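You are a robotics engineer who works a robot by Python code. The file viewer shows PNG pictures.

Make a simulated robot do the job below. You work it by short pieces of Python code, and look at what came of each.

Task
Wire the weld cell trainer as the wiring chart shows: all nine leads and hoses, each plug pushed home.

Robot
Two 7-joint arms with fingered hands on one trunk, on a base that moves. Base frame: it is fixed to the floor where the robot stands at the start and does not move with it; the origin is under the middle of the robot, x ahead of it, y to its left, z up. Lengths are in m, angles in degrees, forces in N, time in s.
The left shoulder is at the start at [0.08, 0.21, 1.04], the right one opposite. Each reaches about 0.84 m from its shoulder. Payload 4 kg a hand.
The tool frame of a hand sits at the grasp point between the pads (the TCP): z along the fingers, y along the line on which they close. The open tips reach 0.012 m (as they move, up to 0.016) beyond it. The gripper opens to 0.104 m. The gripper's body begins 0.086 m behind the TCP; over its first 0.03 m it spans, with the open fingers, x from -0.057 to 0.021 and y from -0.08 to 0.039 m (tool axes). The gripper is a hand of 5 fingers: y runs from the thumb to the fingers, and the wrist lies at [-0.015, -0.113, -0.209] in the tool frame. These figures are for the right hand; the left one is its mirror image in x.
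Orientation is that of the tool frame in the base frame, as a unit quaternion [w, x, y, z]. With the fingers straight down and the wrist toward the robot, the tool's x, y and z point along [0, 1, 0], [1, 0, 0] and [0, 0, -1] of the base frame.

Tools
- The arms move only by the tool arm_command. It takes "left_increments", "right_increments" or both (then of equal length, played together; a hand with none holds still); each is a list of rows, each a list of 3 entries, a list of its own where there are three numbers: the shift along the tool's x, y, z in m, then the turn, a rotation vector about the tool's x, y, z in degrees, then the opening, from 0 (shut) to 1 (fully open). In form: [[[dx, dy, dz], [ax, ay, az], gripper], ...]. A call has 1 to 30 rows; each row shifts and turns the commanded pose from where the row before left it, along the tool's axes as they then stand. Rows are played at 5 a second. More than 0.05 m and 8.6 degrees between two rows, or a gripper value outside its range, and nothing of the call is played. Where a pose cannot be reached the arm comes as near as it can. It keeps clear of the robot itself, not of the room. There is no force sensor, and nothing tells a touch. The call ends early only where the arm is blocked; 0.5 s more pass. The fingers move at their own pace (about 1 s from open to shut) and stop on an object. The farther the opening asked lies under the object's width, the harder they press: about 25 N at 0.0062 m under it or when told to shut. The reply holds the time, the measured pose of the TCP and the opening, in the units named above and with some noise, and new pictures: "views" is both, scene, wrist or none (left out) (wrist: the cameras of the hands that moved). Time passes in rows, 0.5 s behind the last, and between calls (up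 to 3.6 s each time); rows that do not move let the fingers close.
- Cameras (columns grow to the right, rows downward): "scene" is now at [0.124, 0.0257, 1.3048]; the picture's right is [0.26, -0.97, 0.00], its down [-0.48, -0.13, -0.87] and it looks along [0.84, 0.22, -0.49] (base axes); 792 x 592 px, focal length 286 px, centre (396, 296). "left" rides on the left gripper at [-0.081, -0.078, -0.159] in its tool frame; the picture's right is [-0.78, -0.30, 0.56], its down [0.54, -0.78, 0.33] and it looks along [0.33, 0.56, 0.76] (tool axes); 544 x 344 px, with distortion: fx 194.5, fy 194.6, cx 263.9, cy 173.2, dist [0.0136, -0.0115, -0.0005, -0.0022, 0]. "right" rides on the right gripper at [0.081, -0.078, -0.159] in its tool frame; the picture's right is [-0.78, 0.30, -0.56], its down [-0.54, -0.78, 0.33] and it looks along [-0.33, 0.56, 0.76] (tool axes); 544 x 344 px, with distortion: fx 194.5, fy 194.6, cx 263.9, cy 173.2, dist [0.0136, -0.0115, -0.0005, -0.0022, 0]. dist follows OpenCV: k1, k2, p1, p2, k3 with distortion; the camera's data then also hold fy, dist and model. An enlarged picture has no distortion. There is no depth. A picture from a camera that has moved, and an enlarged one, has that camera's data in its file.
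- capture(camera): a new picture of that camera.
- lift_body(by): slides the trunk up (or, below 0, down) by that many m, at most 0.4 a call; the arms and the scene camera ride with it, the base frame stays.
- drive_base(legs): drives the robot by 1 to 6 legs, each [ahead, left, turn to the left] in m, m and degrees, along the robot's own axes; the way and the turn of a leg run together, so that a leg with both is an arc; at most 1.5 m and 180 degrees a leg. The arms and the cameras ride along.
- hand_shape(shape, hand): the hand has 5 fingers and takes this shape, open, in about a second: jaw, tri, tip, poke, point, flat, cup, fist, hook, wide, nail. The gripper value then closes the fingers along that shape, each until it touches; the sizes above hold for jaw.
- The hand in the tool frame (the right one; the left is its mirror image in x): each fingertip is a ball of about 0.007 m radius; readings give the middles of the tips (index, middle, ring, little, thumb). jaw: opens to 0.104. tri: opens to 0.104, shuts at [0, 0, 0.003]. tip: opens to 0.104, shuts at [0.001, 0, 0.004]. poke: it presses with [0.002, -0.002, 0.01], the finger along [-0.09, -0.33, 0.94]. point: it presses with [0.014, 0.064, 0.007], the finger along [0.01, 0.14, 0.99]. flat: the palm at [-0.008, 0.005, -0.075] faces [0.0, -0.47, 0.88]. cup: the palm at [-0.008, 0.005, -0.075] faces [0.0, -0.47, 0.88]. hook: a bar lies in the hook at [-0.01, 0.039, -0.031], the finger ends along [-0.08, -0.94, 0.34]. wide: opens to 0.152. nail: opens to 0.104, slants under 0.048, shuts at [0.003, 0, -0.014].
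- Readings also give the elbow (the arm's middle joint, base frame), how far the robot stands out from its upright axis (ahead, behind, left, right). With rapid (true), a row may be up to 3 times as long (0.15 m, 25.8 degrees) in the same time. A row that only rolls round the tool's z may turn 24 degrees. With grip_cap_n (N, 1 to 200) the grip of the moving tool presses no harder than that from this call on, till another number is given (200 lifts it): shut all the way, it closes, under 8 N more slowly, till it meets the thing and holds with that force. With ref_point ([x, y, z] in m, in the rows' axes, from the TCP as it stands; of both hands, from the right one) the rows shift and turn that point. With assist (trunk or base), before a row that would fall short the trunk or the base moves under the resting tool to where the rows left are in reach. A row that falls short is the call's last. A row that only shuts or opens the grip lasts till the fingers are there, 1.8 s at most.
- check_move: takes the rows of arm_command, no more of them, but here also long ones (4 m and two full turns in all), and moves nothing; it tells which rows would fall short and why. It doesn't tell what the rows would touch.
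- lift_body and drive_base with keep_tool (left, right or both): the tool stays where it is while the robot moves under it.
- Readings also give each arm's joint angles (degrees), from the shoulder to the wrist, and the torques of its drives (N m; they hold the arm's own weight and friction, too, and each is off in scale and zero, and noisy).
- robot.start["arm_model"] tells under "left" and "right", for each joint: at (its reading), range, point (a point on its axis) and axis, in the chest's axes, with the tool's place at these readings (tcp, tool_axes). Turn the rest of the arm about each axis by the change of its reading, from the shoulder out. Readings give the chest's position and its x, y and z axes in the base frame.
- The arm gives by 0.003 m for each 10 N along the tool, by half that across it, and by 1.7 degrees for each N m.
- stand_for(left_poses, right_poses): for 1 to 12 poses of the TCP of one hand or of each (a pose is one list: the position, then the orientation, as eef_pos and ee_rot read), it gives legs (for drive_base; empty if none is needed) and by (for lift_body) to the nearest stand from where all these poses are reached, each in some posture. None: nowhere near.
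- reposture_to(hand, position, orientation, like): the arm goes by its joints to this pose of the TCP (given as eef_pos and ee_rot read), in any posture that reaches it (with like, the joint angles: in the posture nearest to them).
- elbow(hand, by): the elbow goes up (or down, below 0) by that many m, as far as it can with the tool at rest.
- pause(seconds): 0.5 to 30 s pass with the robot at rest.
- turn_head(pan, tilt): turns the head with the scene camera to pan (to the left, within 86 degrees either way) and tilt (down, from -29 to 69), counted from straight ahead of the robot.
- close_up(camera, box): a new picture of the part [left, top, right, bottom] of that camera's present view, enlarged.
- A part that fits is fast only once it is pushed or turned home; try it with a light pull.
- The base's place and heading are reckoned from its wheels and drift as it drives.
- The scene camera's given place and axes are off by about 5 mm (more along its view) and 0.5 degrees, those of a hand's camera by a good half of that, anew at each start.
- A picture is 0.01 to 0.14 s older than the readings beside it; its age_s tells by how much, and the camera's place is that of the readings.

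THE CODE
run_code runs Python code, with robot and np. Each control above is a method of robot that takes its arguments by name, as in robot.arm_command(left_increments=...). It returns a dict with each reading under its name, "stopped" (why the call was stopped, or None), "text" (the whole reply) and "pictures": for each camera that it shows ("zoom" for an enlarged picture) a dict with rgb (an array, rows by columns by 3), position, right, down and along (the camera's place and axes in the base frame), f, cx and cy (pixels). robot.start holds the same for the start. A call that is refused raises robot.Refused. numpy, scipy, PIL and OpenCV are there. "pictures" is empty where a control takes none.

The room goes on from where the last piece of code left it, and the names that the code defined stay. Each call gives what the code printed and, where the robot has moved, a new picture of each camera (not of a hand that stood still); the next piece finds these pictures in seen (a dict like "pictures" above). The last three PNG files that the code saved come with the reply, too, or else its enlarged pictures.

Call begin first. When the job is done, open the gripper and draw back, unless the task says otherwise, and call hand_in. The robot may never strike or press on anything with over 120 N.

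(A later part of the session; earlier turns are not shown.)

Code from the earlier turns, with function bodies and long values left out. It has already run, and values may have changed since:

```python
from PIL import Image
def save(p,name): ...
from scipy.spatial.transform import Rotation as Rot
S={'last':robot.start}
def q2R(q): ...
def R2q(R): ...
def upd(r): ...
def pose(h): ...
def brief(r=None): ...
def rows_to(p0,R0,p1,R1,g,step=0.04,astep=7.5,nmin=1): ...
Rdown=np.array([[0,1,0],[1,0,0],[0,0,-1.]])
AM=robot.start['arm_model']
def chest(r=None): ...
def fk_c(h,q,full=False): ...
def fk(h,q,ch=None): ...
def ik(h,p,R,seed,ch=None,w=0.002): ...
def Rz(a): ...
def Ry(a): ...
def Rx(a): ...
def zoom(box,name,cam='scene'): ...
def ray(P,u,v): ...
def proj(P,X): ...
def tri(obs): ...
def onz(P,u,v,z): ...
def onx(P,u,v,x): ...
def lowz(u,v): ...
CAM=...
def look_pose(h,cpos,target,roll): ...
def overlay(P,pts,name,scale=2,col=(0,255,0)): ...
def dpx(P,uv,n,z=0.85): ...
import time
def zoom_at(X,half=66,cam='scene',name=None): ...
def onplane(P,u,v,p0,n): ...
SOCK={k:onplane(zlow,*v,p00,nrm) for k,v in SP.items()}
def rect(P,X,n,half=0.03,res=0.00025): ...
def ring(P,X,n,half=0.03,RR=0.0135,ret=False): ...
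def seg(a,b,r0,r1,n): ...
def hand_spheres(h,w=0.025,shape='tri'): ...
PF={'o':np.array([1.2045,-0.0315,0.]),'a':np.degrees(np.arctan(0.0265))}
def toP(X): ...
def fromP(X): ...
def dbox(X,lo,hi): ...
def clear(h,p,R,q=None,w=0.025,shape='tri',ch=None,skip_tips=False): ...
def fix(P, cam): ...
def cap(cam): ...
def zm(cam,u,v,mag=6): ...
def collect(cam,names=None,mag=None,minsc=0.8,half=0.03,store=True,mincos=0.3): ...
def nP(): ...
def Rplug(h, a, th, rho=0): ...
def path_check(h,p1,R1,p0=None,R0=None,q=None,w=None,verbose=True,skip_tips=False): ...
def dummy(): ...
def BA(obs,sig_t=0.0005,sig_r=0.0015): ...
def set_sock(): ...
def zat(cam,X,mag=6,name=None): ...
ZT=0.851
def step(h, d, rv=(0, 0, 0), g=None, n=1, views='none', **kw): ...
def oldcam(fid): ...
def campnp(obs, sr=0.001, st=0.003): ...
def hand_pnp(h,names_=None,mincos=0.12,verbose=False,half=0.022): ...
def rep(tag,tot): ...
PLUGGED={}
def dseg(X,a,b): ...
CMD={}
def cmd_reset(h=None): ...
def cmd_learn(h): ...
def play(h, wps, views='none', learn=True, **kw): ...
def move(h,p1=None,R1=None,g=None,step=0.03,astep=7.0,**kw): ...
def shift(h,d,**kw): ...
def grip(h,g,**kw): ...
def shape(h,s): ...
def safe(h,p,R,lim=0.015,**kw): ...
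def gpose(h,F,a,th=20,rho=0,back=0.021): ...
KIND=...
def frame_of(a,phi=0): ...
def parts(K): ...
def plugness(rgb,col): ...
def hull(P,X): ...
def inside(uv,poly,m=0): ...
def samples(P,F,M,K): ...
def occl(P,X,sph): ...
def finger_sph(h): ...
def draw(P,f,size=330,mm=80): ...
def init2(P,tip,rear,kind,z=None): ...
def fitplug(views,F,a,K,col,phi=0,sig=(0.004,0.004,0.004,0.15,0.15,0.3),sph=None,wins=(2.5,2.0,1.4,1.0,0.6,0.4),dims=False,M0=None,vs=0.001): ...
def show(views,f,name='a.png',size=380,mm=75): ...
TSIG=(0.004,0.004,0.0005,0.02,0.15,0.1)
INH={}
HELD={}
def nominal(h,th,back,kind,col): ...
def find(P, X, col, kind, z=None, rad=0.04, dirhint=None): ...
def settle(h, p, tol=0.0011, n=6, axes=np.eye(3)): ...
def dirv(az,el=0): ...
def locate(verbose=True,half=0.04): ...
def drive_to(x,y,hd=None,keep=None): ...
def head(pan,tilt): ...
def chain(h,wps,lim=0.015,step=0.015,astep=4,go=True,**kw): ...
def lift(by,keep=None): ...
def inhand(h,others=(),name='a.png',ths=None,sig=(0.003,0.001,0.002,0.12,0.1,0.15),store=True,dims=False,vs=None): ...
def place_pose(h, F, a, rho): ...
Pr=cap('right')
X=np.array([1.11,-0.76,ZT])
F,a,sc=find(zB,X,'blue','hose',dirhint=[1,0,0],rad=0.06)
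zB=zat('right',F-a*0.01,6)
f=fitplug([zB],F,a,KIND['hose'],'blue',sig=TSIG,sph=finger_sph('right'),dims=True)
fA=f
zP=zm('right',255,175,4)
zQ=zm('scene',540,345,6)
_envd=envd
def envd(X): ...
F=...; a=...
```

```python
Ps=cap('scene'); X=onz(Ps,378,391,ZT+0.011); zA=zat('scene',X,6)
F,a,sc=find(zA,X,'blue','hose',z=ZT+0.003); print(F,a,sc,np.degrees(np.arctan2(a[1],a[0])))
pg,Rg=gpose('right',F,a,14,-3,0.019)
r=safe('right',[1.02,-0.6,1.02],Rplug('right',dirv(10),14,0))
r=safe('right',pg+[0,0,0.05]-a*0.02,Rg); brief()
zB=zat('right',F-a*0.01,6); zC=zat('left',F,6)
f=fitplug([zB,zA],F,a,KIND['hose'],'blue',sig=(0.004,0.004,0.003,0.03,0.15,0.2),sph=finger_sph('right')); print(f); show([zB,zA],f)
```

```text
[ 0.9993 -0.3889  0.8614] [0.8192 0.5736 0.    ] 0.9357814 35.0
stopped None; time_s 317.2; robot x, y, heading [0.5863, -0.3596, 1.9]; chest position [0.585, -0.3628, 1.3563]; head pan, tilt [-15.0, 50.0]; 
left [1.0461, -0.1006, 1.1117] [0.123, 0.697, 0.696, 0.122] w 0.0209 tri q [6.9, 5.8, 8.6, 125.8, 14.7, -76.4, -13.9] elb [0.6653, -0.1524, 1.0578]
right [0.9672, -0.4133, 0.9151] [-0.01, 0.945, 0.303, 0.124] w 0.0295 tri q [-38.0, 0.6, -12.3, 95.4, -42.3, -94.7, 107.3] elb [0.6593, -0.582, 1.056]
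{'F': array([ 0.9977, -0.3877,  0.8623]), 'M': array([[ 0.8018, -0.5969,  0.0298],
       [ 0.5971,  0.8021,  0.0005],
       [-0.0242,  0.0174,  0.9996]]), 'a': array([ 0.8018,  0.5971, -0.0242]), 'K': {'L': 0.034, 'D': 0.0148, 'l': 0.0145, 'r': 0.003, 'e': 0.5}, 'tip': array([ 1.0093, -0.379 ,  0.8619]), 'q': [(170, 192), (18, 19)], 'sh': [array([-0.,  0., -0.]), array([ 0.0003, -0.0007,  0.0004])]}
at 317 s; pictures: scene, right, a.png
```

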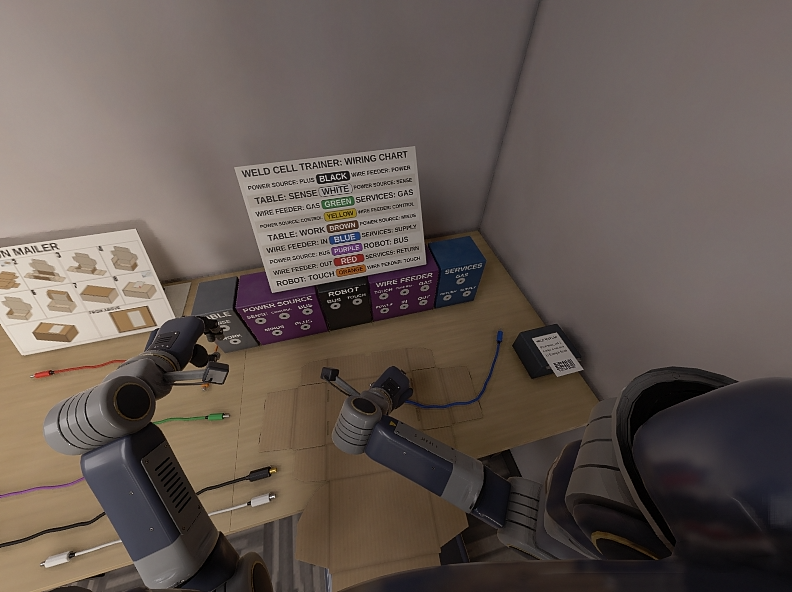

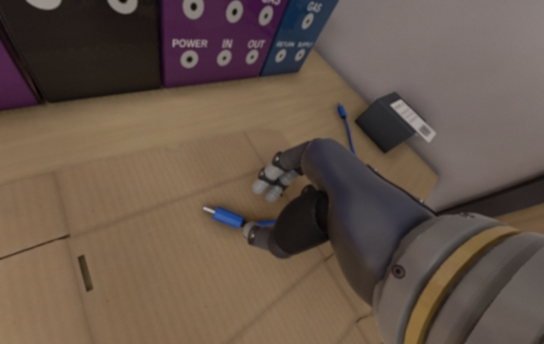

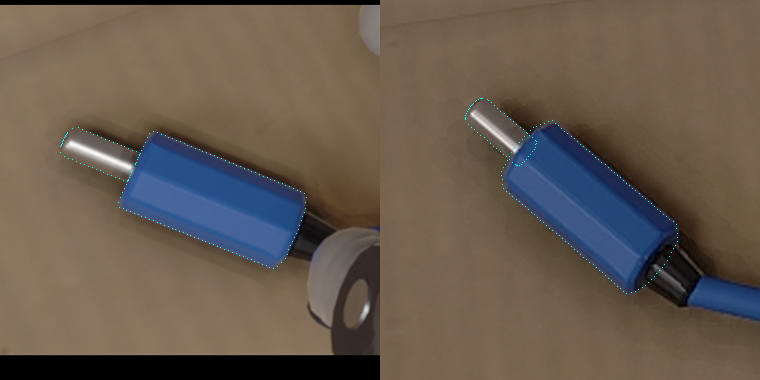

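```python
F=f['F'].copy(); a=f['a'].copy(); a[2]=0
pg,Rg=gpose('right',F,a,12,-3,0.0195)
r=move('right',pg+[0,0,0.02],Rg,step=0.015)
r=move('right',pg+[0,0,0.007],Rg,step=0.007)
r=move('right',pg+[0,0,-0.0005],Rg,step=0.003,learn=False); print(pose('right')[0]-pg,r['right_fingertips'])
r=grip('right',0.0,grip_cap_n=12); r=upd(robot.pause(seconds=1.5)); print(r['right_grip_width'],r['right_fingertips'])
nominal('right',12,0.0195,'hose','blue')
r=shift('right',[0,0,0.015],step=0.004); print(r['right_grip_width'],r['right_fingertips'])
f=inhand('right',['left'],'a.png')
```

```text
[0.0009 0.0014 0.0012] [[0.0094, 0.0218, 0.0043], [-0.0089, 0.0228, 0.0045], [-0.0248, -0.0063, -0.0559], [-0.0367, -0.0082, -0.0604], [-0.0007, -0.021, 0.0031]]
0.0097 [[0.0068, 0.0111, 0.005], [-0.0093, 0.0109, 0.0032], [-0.0247, -0.0065, -0.064], [-0.0365, -0.0077, -0.0694], [-0.0001, -0.0147, 0.0033]]
0.0097 [[0.0068, 0.0111, 0.005], [-0.009, 0.0112, 0.0035], [-0.025, -0.003, -0.0657], [-0.0371, -0.0047, -0.0708], [-0.0014, -0.0138, 0.0029]]
in hand F [15.8 -2.1 10.2] theta 8.5 yaw -2.6 vs pinch (fwd,side,up) [17.9  0.2 -4.1] tip moved [-3.1 -2.7  1.9] [(89, 118)]
at 324 s; pictures: scene, right, a.png
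```

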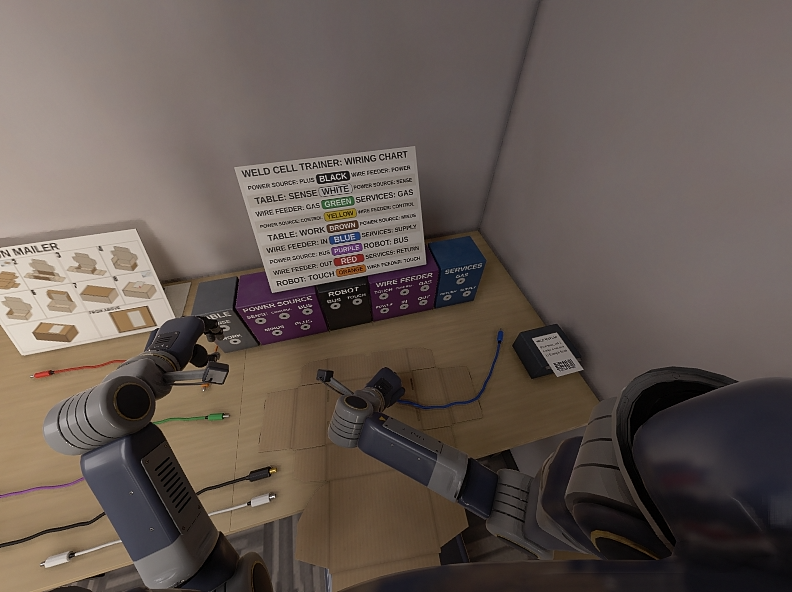

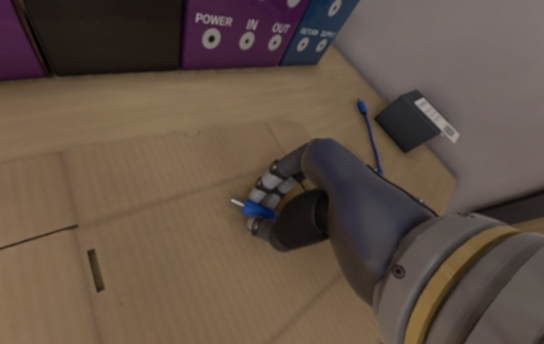

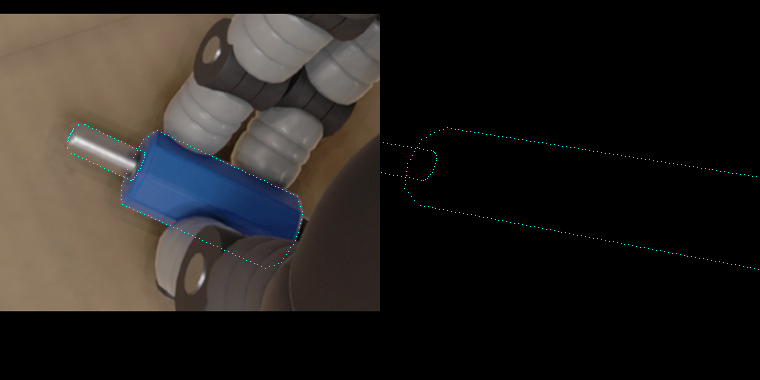

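```python
def body_sph(h,p,R,q,w=0.025,shape_='tri'):
    s=hand_spheres(h,w,shape_); X=p+s[:,:3]@R.T; pts=fk(h,q)[2]
    a=np.array(seg(pts[1],pts[3],0.05,0.05,6)+seg(pts[3],pts[5],0.05,0.04,7))
    return np.r_[np.c_[X,s[:,3]],a]
def sph_gap(A,B): return float((np.linalg.norm(A[:,None,:3]-B[None,:,:3],axis=2)-A[:,None,3]-B[None,:,3]).min())
def other(h): return 'left' if h=='right' else 'right'
def cur_sph(h): return body_sph(h,*pose(h),S['last'][h+'_joint angles'])
def los(o,X,sph,r=0.02):
    d=X-o; D=np.linalg.norm(d); d=d/D; c=sph[:,:3]-o; t=np.clip(c@d,0.03,D-0.035)
    return float((np.linalg.norm(c-t[:,None]*d,axis=1)-sph[:,3]).min())
def plan_obs(h,X,az,el,dist,avoid=None,minclear=0.05,verbose=True):
    X=np.array(X,float); cpos=X+dist*dirv(az,el); t,M=CAM[h]; q0=np.array(S['last'][h+'_joint angles']); best=None
    avoid=[cur_sph(other(h))] if avoid is None else avoid; m=1 if h=='left' else -1
    for (ix,iy) in ((0.45*m,-0.35),(0.8*m,0.0),(0.0,-0.55),(0.7*m,0.4)):
        v=np.array([ix,iy,1.]); v/=np.linalg.norm(v); ax=np.cross(v,[0,0,1.]); Rv=Rot.from_rotvec(ax/np.linalg.norm(ax)*np.arccos(v[2])).as_matrix()
        for roll in range(-90,91,30):
            _,R0=look_pose(h,cpos,X,roll); R=R0@M@Rv@M.T; U,_,Vt=np.linalg.svd(R); R=U@Vt; p=cpos-R@t
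            c=min(clear(h,p,R).values())
            if c<minclear: continue
            q,e,a=ik(h,p,R,q0)
            if e>0.001 or a>0.3: continue
            rg=np.array(AM[h]['range']); marg=min((q-rg[:,0]).min(),(rg[:,1]-q).min())
            c=min(clear(h,p,R,q).values()); B=body_sph(h,p,R,q); g=min(sph_gap(B,A) for A in avoid)
            if c<minclear or g<0.05 or marg<6: continue
            cost=np.abs(q-q0).sum()+np.degrees(np.linalg.norm(Rot.from_matrix(CMD[h][1].T@R).as_rotvec()))+max(0,25-abs(q[5]))*3
            if best is None or cost<best[0]: best=(cost,p,R,q,c,g,roll,ix)
    if best is None: raise Exception('no observer pose')
    if verbose: print('obs',best[1],best[3].round(0),'clear %.3f gap %.3f'%best[4:6],best[6:],'los %.3f'%min(los(cpos,X,A) for A in avoid))
    return best[1],best[2]
def observe(h,X,az,el,dist,**kw):
    p,R=plan_obs(h,X,az,el,dist,**kw); return safe(h,p,R,lim=0.03,step=0.04)
p,R=pose('right'); X=p+R@INH['right'][0]
t=time.time(); r=observe('left',X,100,30,0.36); print(time.time()-t)
f=inhand('right',['left'],'a.png',ths=[10])
```

```text
obs [ 1.0658 -0.1864  0.9466] [  9.  13.  25.  62.  78. -82. -57.] clear 0.071 gap 0.146 (-30, 0.7) los 0.025
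5.797899961471558
in hand F [15.5 -2.7  8.7] theta 12.6 yaw -0.7 vs pinch (fwd,side,up) [17.6  1.5 -1.1] tip moved [-0.4 -0.1 -0.6] [(81, 123), (96, 106)]
at 327 s; pictures: scene, left, a.png
```

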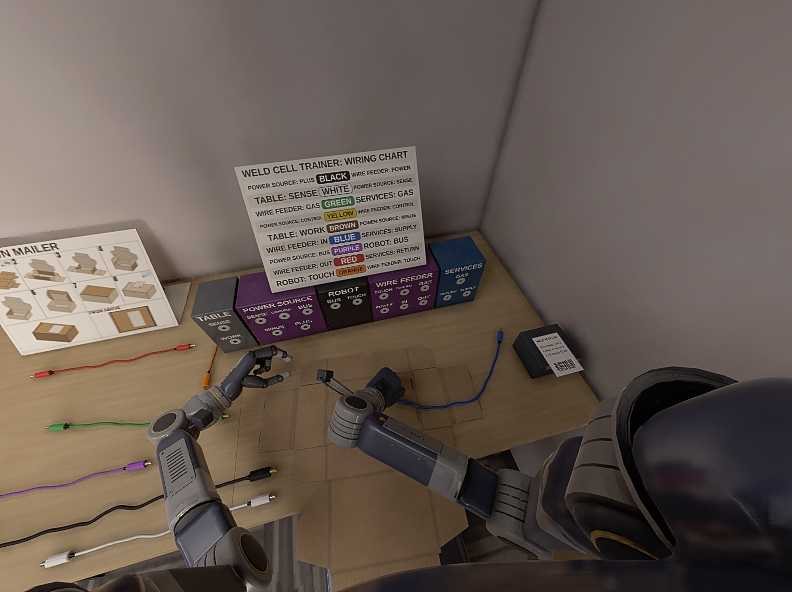

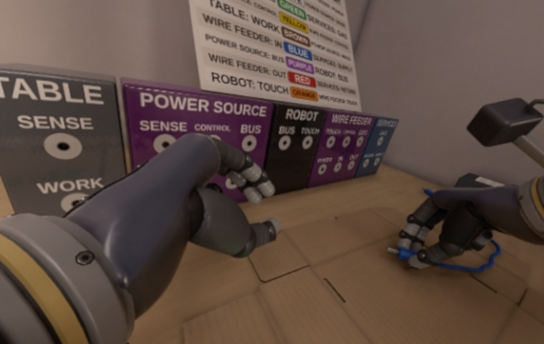

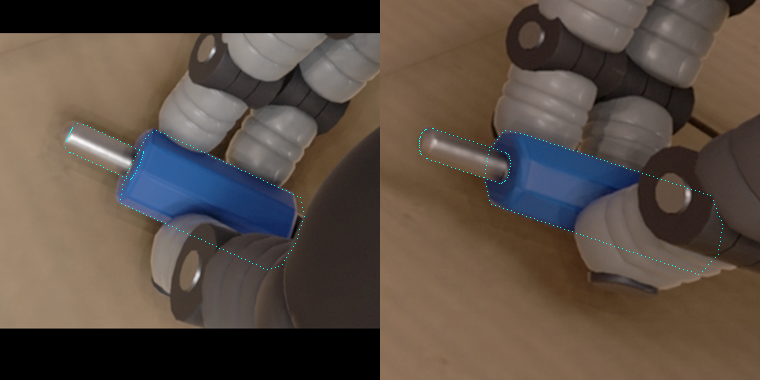

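```python
ims=[]
for cp in (16,22):
    r=grip('right',0.0,grip_cap_n=cp); r=shift('right',[0,0,0.002]); r=upd(robot.pause(seconds=2)); print(cp,r['right_grip_width'],np.array(r['right_fingertips'])[[0,1,4]].tolist())
    f=inhand('right',['left'],'a.png' if cp==16 else 'b.png',sig=(0.003,0.001,0.002,0.12,0.1,0.4))
```

```text
16 0.0103 [[0.0083, 0.01, 0.0045], [-0.0091, 0.0117, 0.0035], [-0.0003, -0.0151, 0.0026]]
in hand F [15.6 -1.8  6.9] theta 12.7 yaw -1.1 vs pinch (fwd,side,up) [16.3 -0.6 -0.1] tip moved [ 0.   0.8 -1.8] [(73, 111), (85, 98)] 
22 0.0103 [[0.0074, 0.0097, 0.0042], [-0.0091, 0.0117, 0.0035], [-0.0001, -0.014, 0.0031]]
in hand F [15.6 -2.3  7.8] theta 13.0 yaw -0.1 vs pinch (fwd,side,up) [16.7  0.7 -0.5] tip moved [ 0.  -0.2  1. ] [(85, 115), (83, 92)]
at 333 s; pictures: scene, right, a.png, b.png
```

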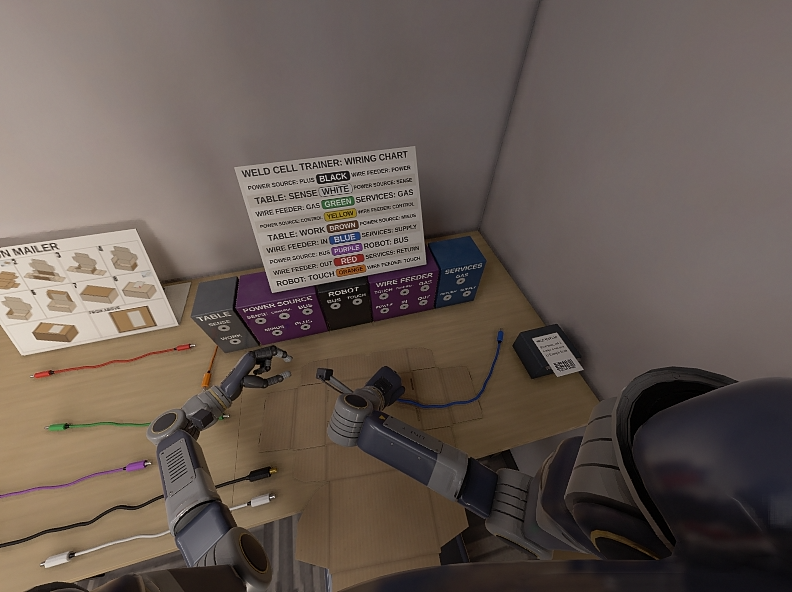

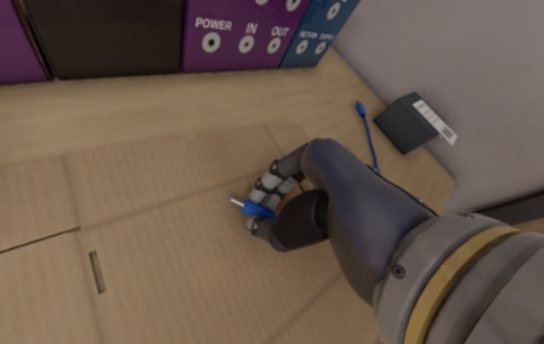

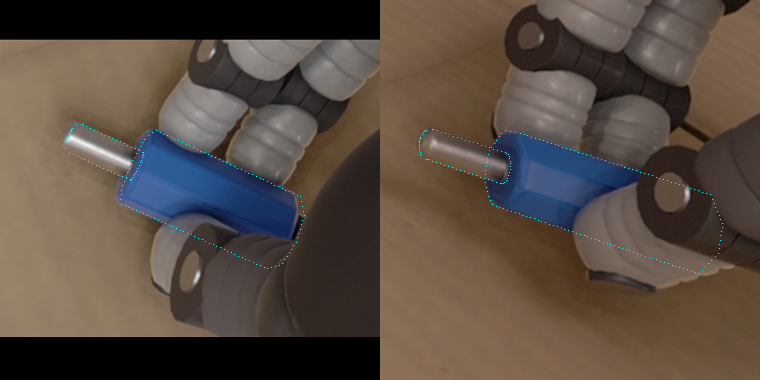

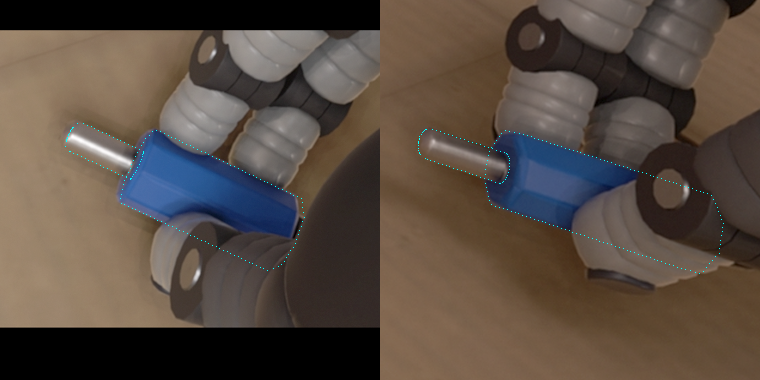

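```python
KIND['hose']=dict(L=0.0335,D=0.0147,l=0.0147,r=0.003,e=0.5)
r=shift('left',[-0.03,0.12,0.06])
th=13
W=[([0.99,-0.41,0.97],Rplug('right',dirv(40,15),th,5)),([1.0,-0.42,1.15],Rplug('right',dirv(45,50),th,0)),([1.03,-0.42,1.43],Rplug('right',dirv(40,72),th,0))]
chain('right',W,go=False)
r=chain('right',W); print(r['right_grip_width']); brief()
f=inhand('right',[],'a.png',store=False)
```

```text
q [-33.  -6.  -7. 111. -34. -81. 100.] err 0.0000 {'card': 0.058}
q [-32. -18.  -4. 135. -38. -58. 108.] err 0.0000 {}
q [-34.  47.  -3. 137. -35. -98.  86.] err 0.0000 {}
0.0105
stopped None; time_s 343.5; robot x, y, heading [0.5863, -0.3596, 1.9]; chest position [0.584, -0.3614, 1.3569]; head pan, tilt [-15.0, 50.0]; 
left [1.0369, -0.0677, 1.007] [0.447, 0.722, 0.484, -0.213] w 0.0209 tri q [31.2, 21.1, 21.4, 63.6, 72.6, -101.5, -50.2] elb [0.7329, -0.1079, 1.0703]
right [1.0296, -0.4172, 1.4284] [-0.231, 0.692, 0.253, 0.635] w 0.0105 tri q [-34.9, 46.3, -2.1, 138.0, -35.5, -98.2, 85.7] elb [0.83, -0.4483, 1.1347]
in hand F [17.2 -1.5  9.3] theta 11.0 yaw -1.7 vs pinch (fwd,side,up) [19.  -0.5 -2.6] tip moved [1.7 0.4 1. ] [(74, 118)]
at 344 s; pictures: scene, right, left, a.png
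```

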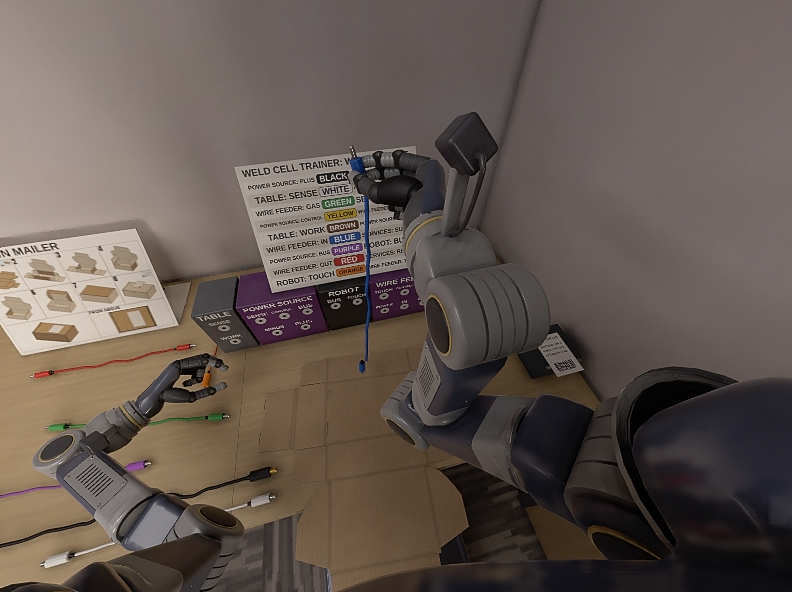

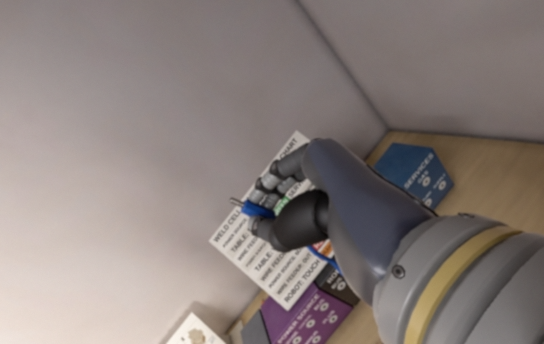

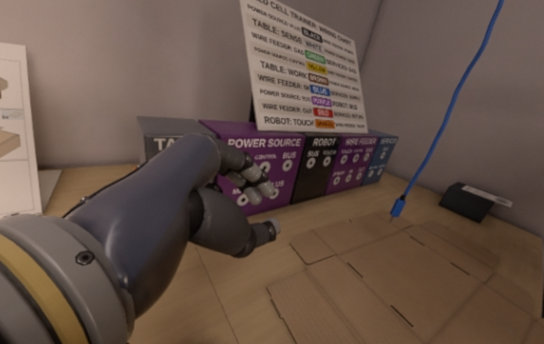

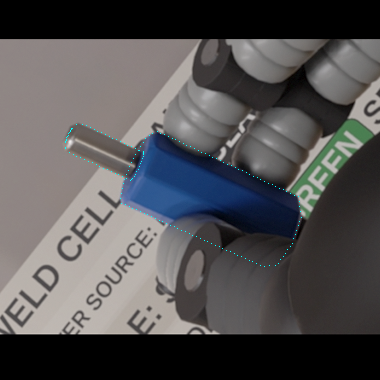

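```python
def ins_pose(h,k,gap,rho,dv=np.zeros(3)):
    # gap: pin tip to the face; -l is fully home
    K=KIND[HELD[h][0]]; return place_pose(h,SOCK[k]-nP()*(K['l']+gap)+dv,nP(),rho)
k='S_SUPPLY'; rho=20
W=[([1.03,-0.36,1.42],Rplug('right',dirv(35,72),th,0)),([1.03,-0.42,1.36],Rplug('right',dirv(20,68),th,5)),([1.05,-0.54,1.26],Rplug('right',dirv(0,55),th,15)),([1.07,-0.65,1.1],Rplug('right',dirv(-5,35),th,25)),([1.12,-0.72,0.95],Rplug('right',dirv(0,10),th,20)),ins_pose('right',k,0.025,rho)]
chain('right',W+[ins_pose('right',k,-0.015,rho)],go=False)
r=chain('right',W,lim=0.012); print(r['right_grip_width'])
pi,Ri=ins_pose('right',k,-0.015,rho); qi=ik('right',pi,Ri,S['last']['right_joint angles'])[0]
r=observe('left',SOCK[k]-nP()*0.02,112,20,0.36,avoid=[cur_sph('right'),body_sph('right',pi,Ri,qi)])
f=inhand('right',['left'],'a.png'); brief()
```

```text
q [-43.  44. -12. 127. -54. -95.  99.] err 0.0000 {}
q [-40.  31. -12. 132. -62. -96. 104.] err 0.0000 {}
q [-28.  16.   2. 136. -48. -93. 106.] err 0.0000 {}
q [ -7.   4.  21. 123.  -8. -80.  91.] err 0.0000 {}
q [  2.  21.  23.  85. -16. -78.  74.] err 0.0000 {'printer': 0.059}
q [  8.  35.  20.  59. -24. -75.  73.] err 0.0000 {'table': 0.036, 'panel': 0.04, 'printer': 0.056}
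q [  9.  43.  19.  45. -26. -71.  77.] err 0.0000 {'table': 0.036, 'panel': 0.0}
0.0001
Traceback (most recent call last):
  File "code65", line 10, in <module>
    r=observe('left',SOCK[k]-nP()*0.02,112,20,0.36,avoid=[cur_sph('right'),body_sph('right',pi,Ri,qi)])
  File "code62", line 32, in observe
    p,R=plan_obs(h,X,az,el,dist,**kw); return safe(h,p,R,lim=0.03,step=0.04)
        ~~~~~~~~^^^^^^^^^^^^^^^^^^^^^
  File "code62", line 28, in plan_obs
    if best is None: raise Exception('no observer pose')
                     ^^^^^^^^^^^^^^^^^^^^^^^^^^^^^^^^^^^
Exception: no observer pose
at 360 s; pictures: scene, right
```

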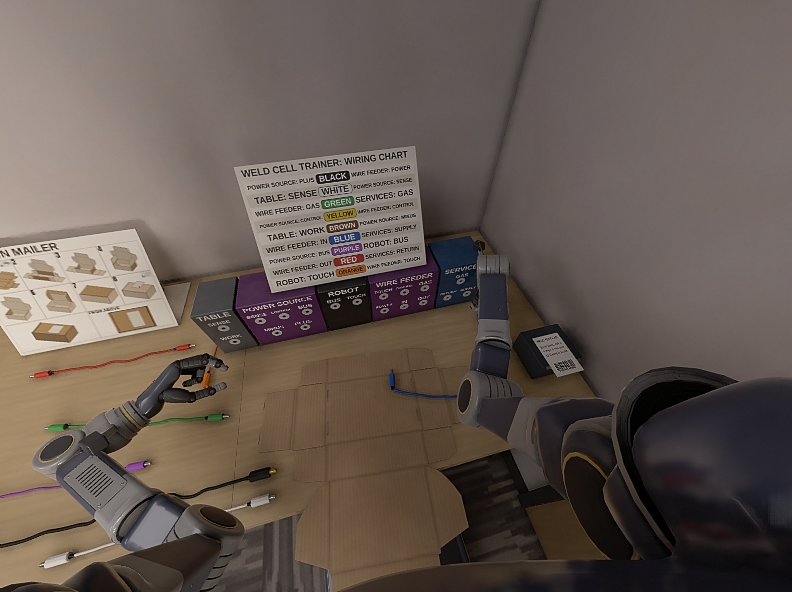

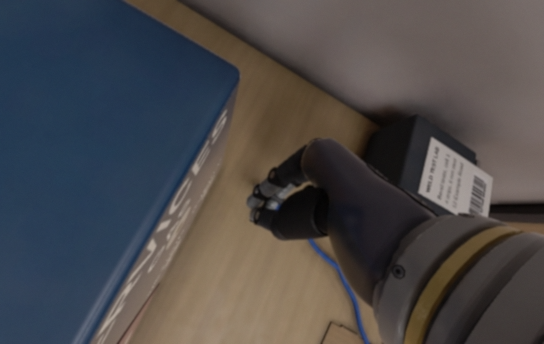

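```python
r=shift('right',[-0.04,0,0.03]); r=grip('right',0.28)
r=safe('right',[1.04,-0.70,1.0],Rplug('right',dirv(-10),20,0))
X=np.array([1.11,-0.76,ZT]); zB=zat('right',X,3)
F,a,sc=find(zB,X,'blue','hose',rad=0.07); print(F,a,sc)
zB=zat('right',F-a*0.01,6); f=fitplug([zB],F,a,KIND['hose'],'blue',sig=TSIG,sph=finger_sph('right')); print(f); show([zB],f)
```

```text
[ 1.1602 -0.7593  0.8583] [ 0.9659 -0.2588 -0.    ] 0.9184717
{'F': array([ 1.1601, -0.7595,  0.8586]), 'M': array([[ 0.9617,  0.2741, -0.0074],
       [-0.2741,  0.9608, -0.041 ],
       [-0.0042,  0.0415,  0.9991]]), 'a': array([ 0.9617, -0.2741, -0.0042]), 'K': {'L': 0.0335, 'D': 0.0147, 'l': 0.0147, 'r': 0.003, 'e': 0.5}, 'tip': array([ 1.1742, -0.7635,  0.8586]), 'q': [(129, 131)], 'sh': [array([-0., -0.,  0.])]}
at 364 s; pictures: scene, right, a.png
```

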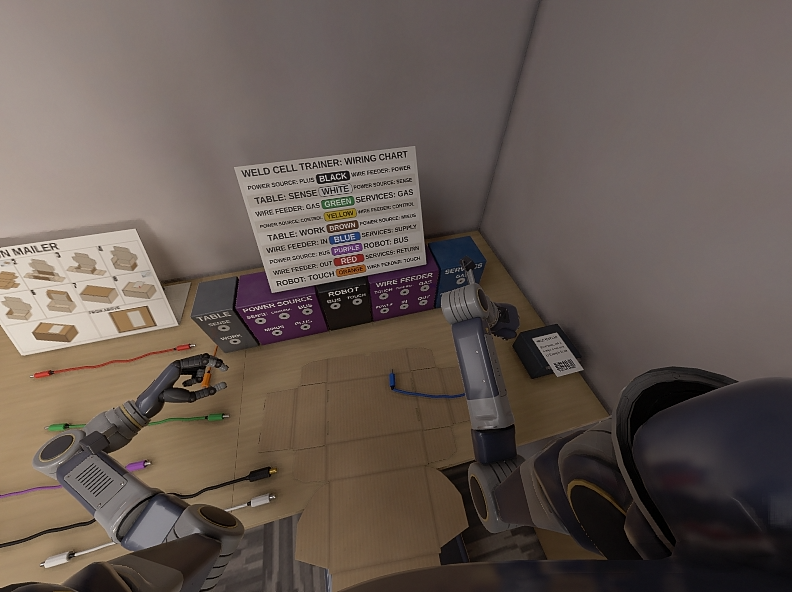

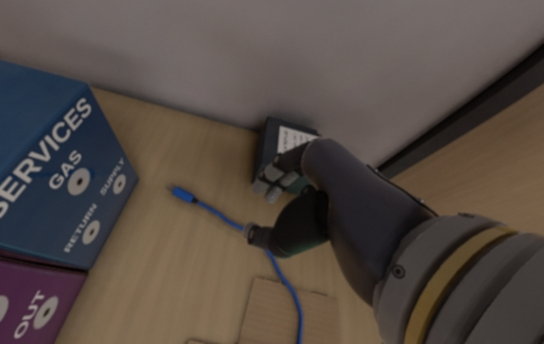

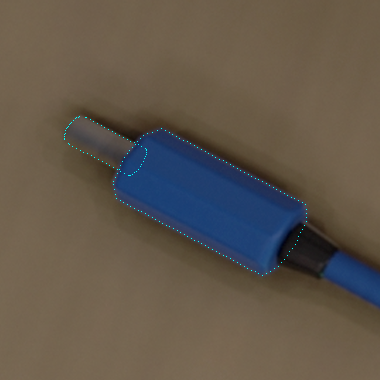

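```python
fA=f
hc=cap('scene')['position']; tp=np.array([1.0,-0.22,1.25])
xv=hc-tp; xv/=np.linalg.norm(xv); zv=np.array([0,-1.,0]); zv-=xv*(zv@xv); zv/=np.linalg.norm(zv)
R1=np.c_[-xv,np.cross(zv,-xv),zv]
r=safe('left',[1.0,-0.1,1.12],Ry(-25)@Rdown); r=safe('left',tp,R1)
ims=[]
for sh in ('nail','tip'):
    r=shape('left',sh); r=grip('left',0.3); r=grip('left',0.12); print(r['left_fingertips'])
    p,R=pose('left'); z=zat('scene',p+R@[0,0,-0.015],6)
    overlay(z,[p+R@[0,y,zz] for y in np.arange(-0.02,0.021,0.01) for zz in np.arange(-0.03,0.021,0.01)],'t.png',scale=1); ims.append(np.array(Image.open('t.png'))[100:500,150:650])
import os; os.remove('t.png')
Image.fromarray(np.hstack(ims)).save('a.png')
```

```text
[[-0.0033, 0.0134, -0.014], [0.009, -0.0041, -0.0472], [0.0253, -0.0071, -0.0549], [0.0357, -0.0079, -0.0627], [-0.0029, -0.014, -0.0154]]
[[-0.0017, 0.0112, 0.0028], [0.009, -0.0041, -0.0472], [0.0252, -0.0072, -0.0563], [0.0364, -0.0084, -0.0618], [-0.0016, -0.0131, 0.0014]]
at 377 s; pictures: scene, left, a.png
```

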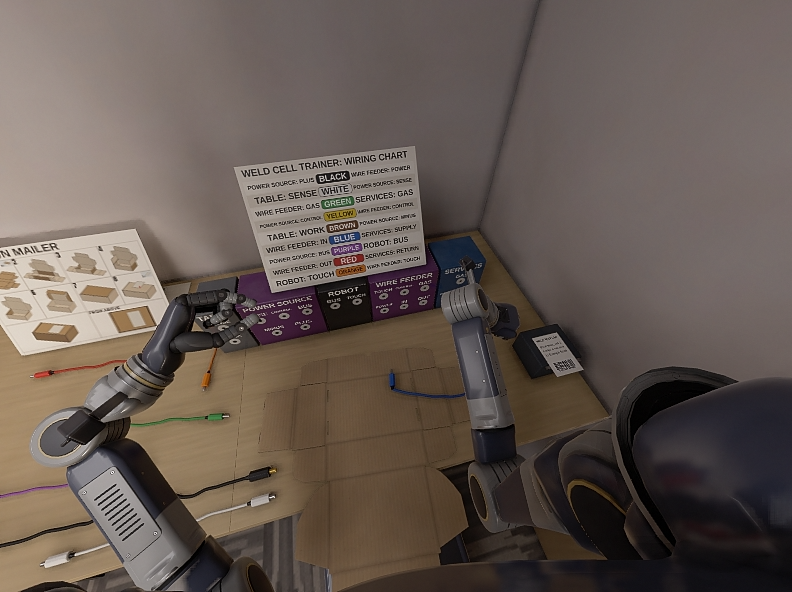

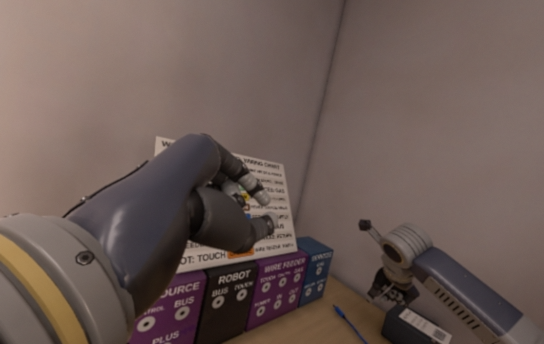

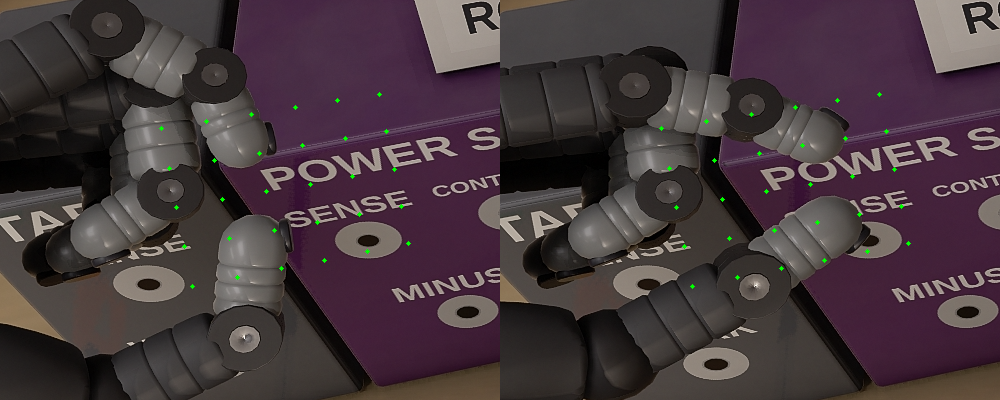

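```python
k='S_SUPPLY'; rho=10
r=shape('right','tip'); r=grip('right',0.27)
nominal('right',35,0.019,'hose','blue')
pi,Ri=ins_pose('right',k,-0.015,rho); qi,e,_=ik('right',pi,Ri,S['last']['right_joint angles']); print(qi,e,clear('right',pi,Ri,qi,0.012,'tip'))
r=safe('left',[0.98,-0.15,1.12],Rz(-30)@Ry(-25)@Rdown)
for az,el,ds in [(115,20,0.42),(120,22,0.48),(112,18,0.52),(125,25,0.42)]:
    try: plan_obs('left',SOCK[k]-nP()*0.02,az,el,ds,avoid=[body_sph('right',pi,Ri,qi)],minclear=0.04)
    except Exception as ex: print(az,el,ds,ex)
```

```text
[  2.0696  24.7142  18.4382  64.1163 -31.1025 -52.2156  95.25  ] 2.6701201715387877e-05 {'table': 0.041, 'card': 0.072, 'panel': 0.011, 'chart': 0.104, 'post': 0.191, 'wall': 0.172, 'sign': 0.815, 'printer': 0.075}
obs [ 1.1416 -0.5255  1.1043] [ -27.   32.    9.   61.   87.  -59. -146.] clear 0.077 gap 0.068 (90, 0.8) los 0.001
obs [ 1.0932 -0.4081  0.9371] [-13.  13.  -4.  74.  51. -43. -29.] clear 0.062 gap 0.194 (0, 0.45) los 0.001
obs [ 0.9605 -0.4308  0.9589] [-11.  14.   2.  57.  81. -80.  -3.] clear 0.042 gap 0.156 (-60, 0.0) los 0.003
obs [ 1.082  -0.4614  0.9171] [-21.  28.  -9.  63.  33. -57. -30.] clear 0.050 gap 0.126 (30, 0.0) los 0.001
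at 382 s; pictures: scene, left
```

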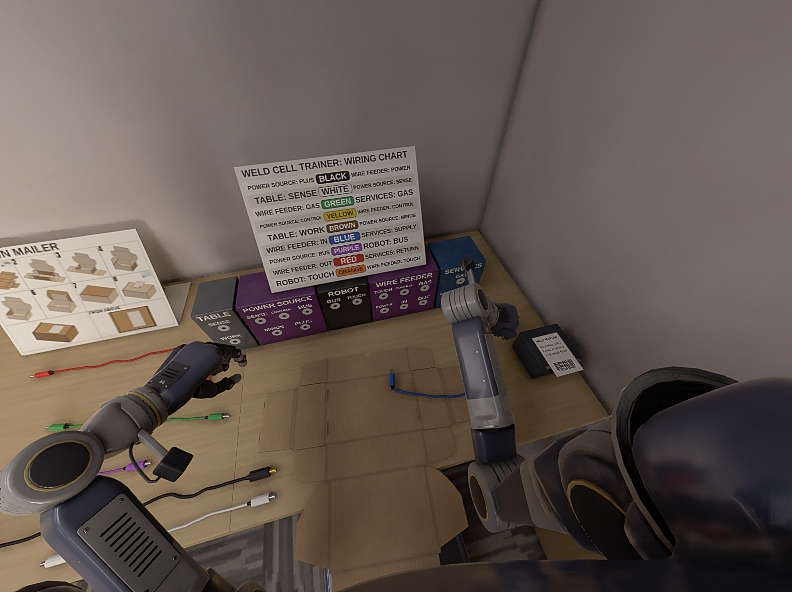

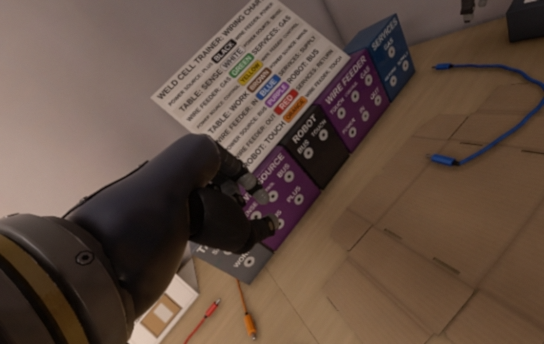

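```python
def reg_cam(cam,k,n=5):
    ks=sorted(SOCK,key=lambda j:np.linalg.norm(SOCK[j]-SOCK[k]))[:n+len(PLUGGED)]
    ks=[j for j in ks if j not in PLUGGED][:n]
    o=collect(cam,ks,mag=6 if np.linalg.norm(cap(cam)['position']-SOCK[k])>0.33 else 4,store=False,mincos=0.13,half=0.022) if ks else {}
    if not o: return np.zeros(6),0,0
    x,e=campnp(list(o.values()),st=0.0015); return x,len(o),e
def apply(P,x):
    Q=dict(P); dR=Rot.from_rotvec(x[3:]).as_matrix(); Q['position']=P['position']+x[:3]
    for a in ('right','down','along'): Q[a]=dR@P[a]
    return Q
def measure(h,k,obs=True,name='a.png',ths=None,sig=(0.003,0.0012,0.002,0.12,0.1,0.3)):
    p,R=pose(h); c=p+R@(INH[h][0]-INH[h][1][:,0]*0.006)
    x1,n1,e1=reg_cam(h,k); v1=zat(h,c,6); vs=[v1]; dR=Rot.from_rotvec(x1[3:]).as_matrix(); o=v1['position']
    T=lambda X:o+x1[:3]+dR@(X-o)
    n2=e2=0;x2=np.zeros(6)
    if obs:
        oc=other(h) if obs is True else obs
        x2,n2,e2=reg_cam(oc,k); v2=apply(zat(oc,c,6),x2)
        v2['position']=o+dR.T@(v2['position']-o-x1[:3])
        for a in ('right','down','along'): v2[a]=dR.T@v2[a]
        vs.append(v2)
    f=inhand(h,name=name,ths=ths,sig=sig,vs=vs)
    Rp=Rz(PF['a']); tip=Rp.T@(T(f['tip'])-SOCK[k]); ax=Rp.T@dR@f['a']; bias=T(p)-p
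    print(k,'tip (in,left,up) mm',(tip*1000).round(1),'axis left %.1f up %.1f deg'%(np.degrees(ax[1]),np.degrees(ax[2])),'| rings',n1,round(e1,1),n2,round(e2,1),'bias',(bias*1000).round(1),'landing',((p-CMD[h][0])*1000).round(1),'w',S['last'][h+'_grip_width'])
    f['err']=tip; f['ax']=ax; f['bias']=bias; return f
def pick(h,f,col,kind,th,back=0.019,capn=12,dz=-0.001,rho=-3,up=0.015):
    F=f['F'].copy(); a=f['a'].copy(); a[2]=0; pg,Rg=gpose(h,F,a,th,rho,back)
    r=safe(h,pg+[0,0,0.03],Rg,lim=0.006,step=0.025)
    r=move(h,pg+[0,0,0.008],Rg,step=0.008)
    r=move(h,pg+[0,0,dz],Rg,step=0.0035,learn=False); print('at grasp',((pose(h)[0]-pg)*1000).round(1))
    r=grip(h,0.0,grip_cap_n=capn); r=upd(robot.pause(seconds=0.6))
    nominal(h,th,back,kind,col)
    r=shift(h,[0,0,up],step=0.005); print('width',r[h+'_grip_width']); return r
r=observe('left',SOCK[k]-nP()*0.02,117,22,0.48,avoid=[body_sph('right',pi,Ri,qi)],minclear=0.04)
r=pick('right',fA,'blue','hose',35)
r=safe('right',*ins_pose('right',k,0.02,rho),lim=0.008,step=0.012,astep=4)
f=measure('right',k,ths=[25,35])
```

```text
obs [ 1.1103 -0.403   0.9371] [-12.  18.  -2.  69.  54. -47. -35.] clear 0.042 gap 0.213 (0, 0.45) los 0.001
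at grasp [-0.6  1.   1.4]
width 0.0084
in hand F [15.4 -3.1 15.3] theta 32.2 yaw 1.5 vs pinch (fwd,side,up) [17.7  0.8 -2. ] tip moved [ 0.2 -2.8  0.3] [(63, 137), (70, 82)] 
S_SUPPLY tip (in,left,up) mm [-19.    3.4   1.2] axis left -1.8 up 2.8 deg | rings 3 0.6 5 0.3 bias [-1.3  1.3  0.3] landing [ 1.6 -0.6  0.2] w 0.0084
at 393 s; pictures: scene, right, left, a.png
```

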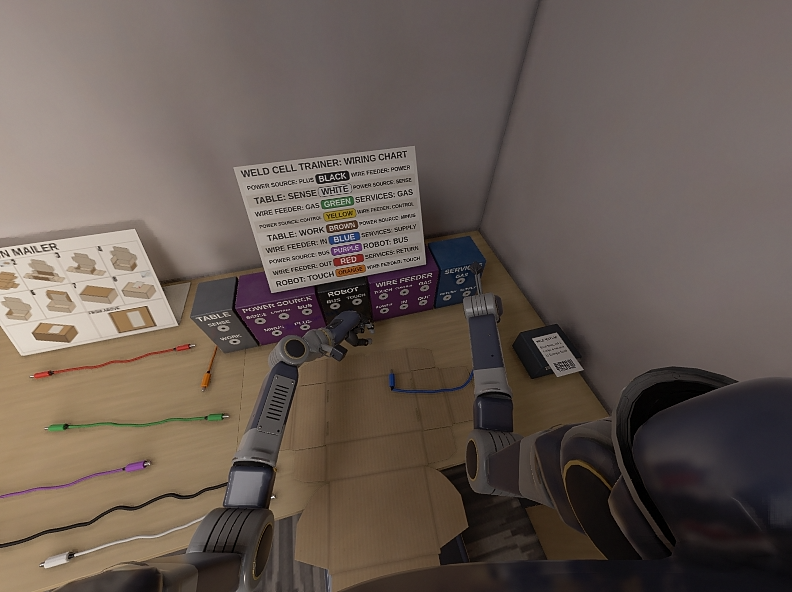

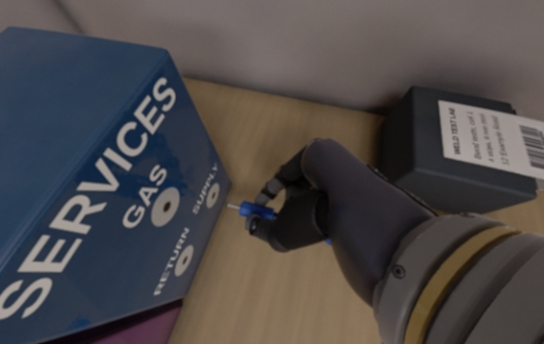

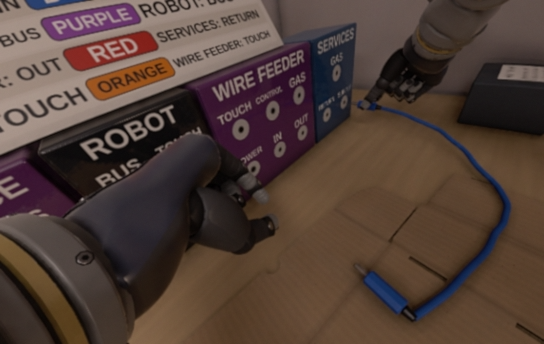

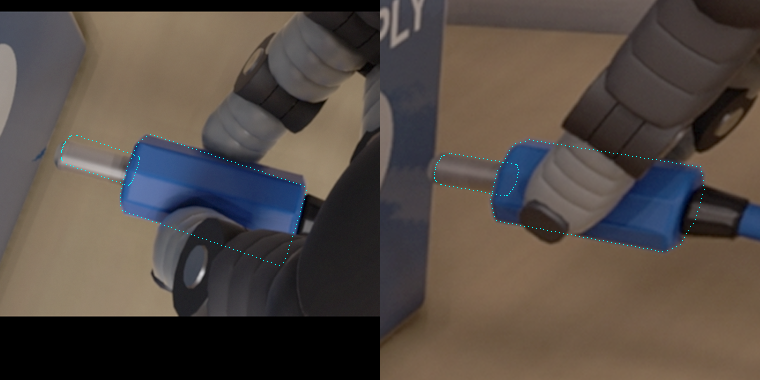

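```python
vs=f['views']; sph=finger_sph('right'); g=f
for i in range(3):
    g=fitplug(vs,g['F'],g['a'],KIND['hose'],'blue',M0=g['M'],sig=(0.003,0.003,0.003,0.2,0.2,0.4),sph=sph,wins=(1.4,1.0,1.0,0.6,0.4),vs=0.001); print(g['F'],g['a'],g['q'],g['sh'][1])
show(vs,g)
Image.fromarray(np.hstack([(plugness(v['rgb'],'blue')*255).astype(np.uint8) for v in vs])).resize((760,242)).save('b.png')
```

```text
[ 1.1866 -0.7301  0.902 ] [ 0.9988 -0.0055  0.0492] [(59, 137), (70, 82)] [0.0003 0.0001 0.0002]
[ 1.1866 -0.7301  0.902 ] [ 0.9988 -0.0062  0.0478] [(60, 137), (69, 82)] [0.0003 0.0001 0.0002]
[ 1.1866 -0.7301  0.902 ] [ 0.9988 -0.0068  0.0483] [(70, 137), (70, 82)] [0.0003 0.0001 0.0002]
at 393 s; pictures: a.png, b.png
```

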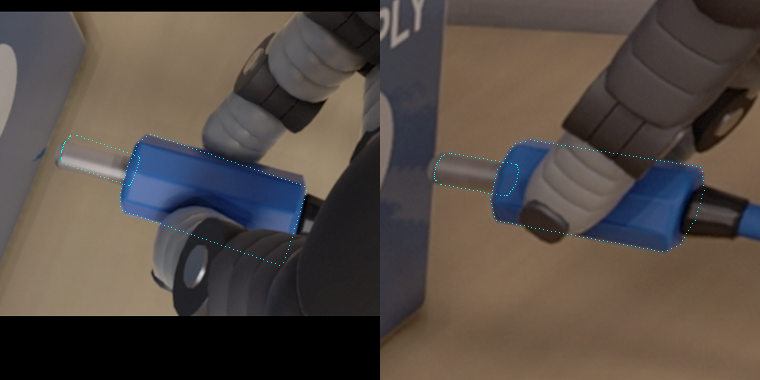

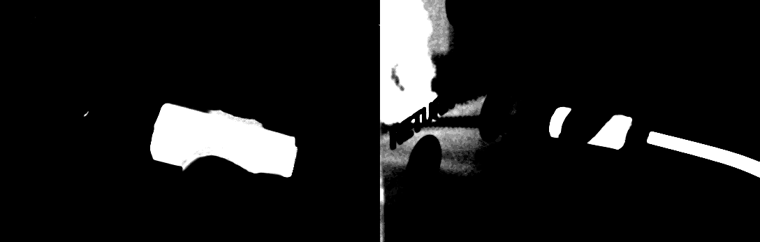

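```python
im1=draw(vs[0],g,size=700,mm=62)
Image.fromarray(im1[150:520]).save('a.png')
```

```text
at 393 s; pictures: a.png
```

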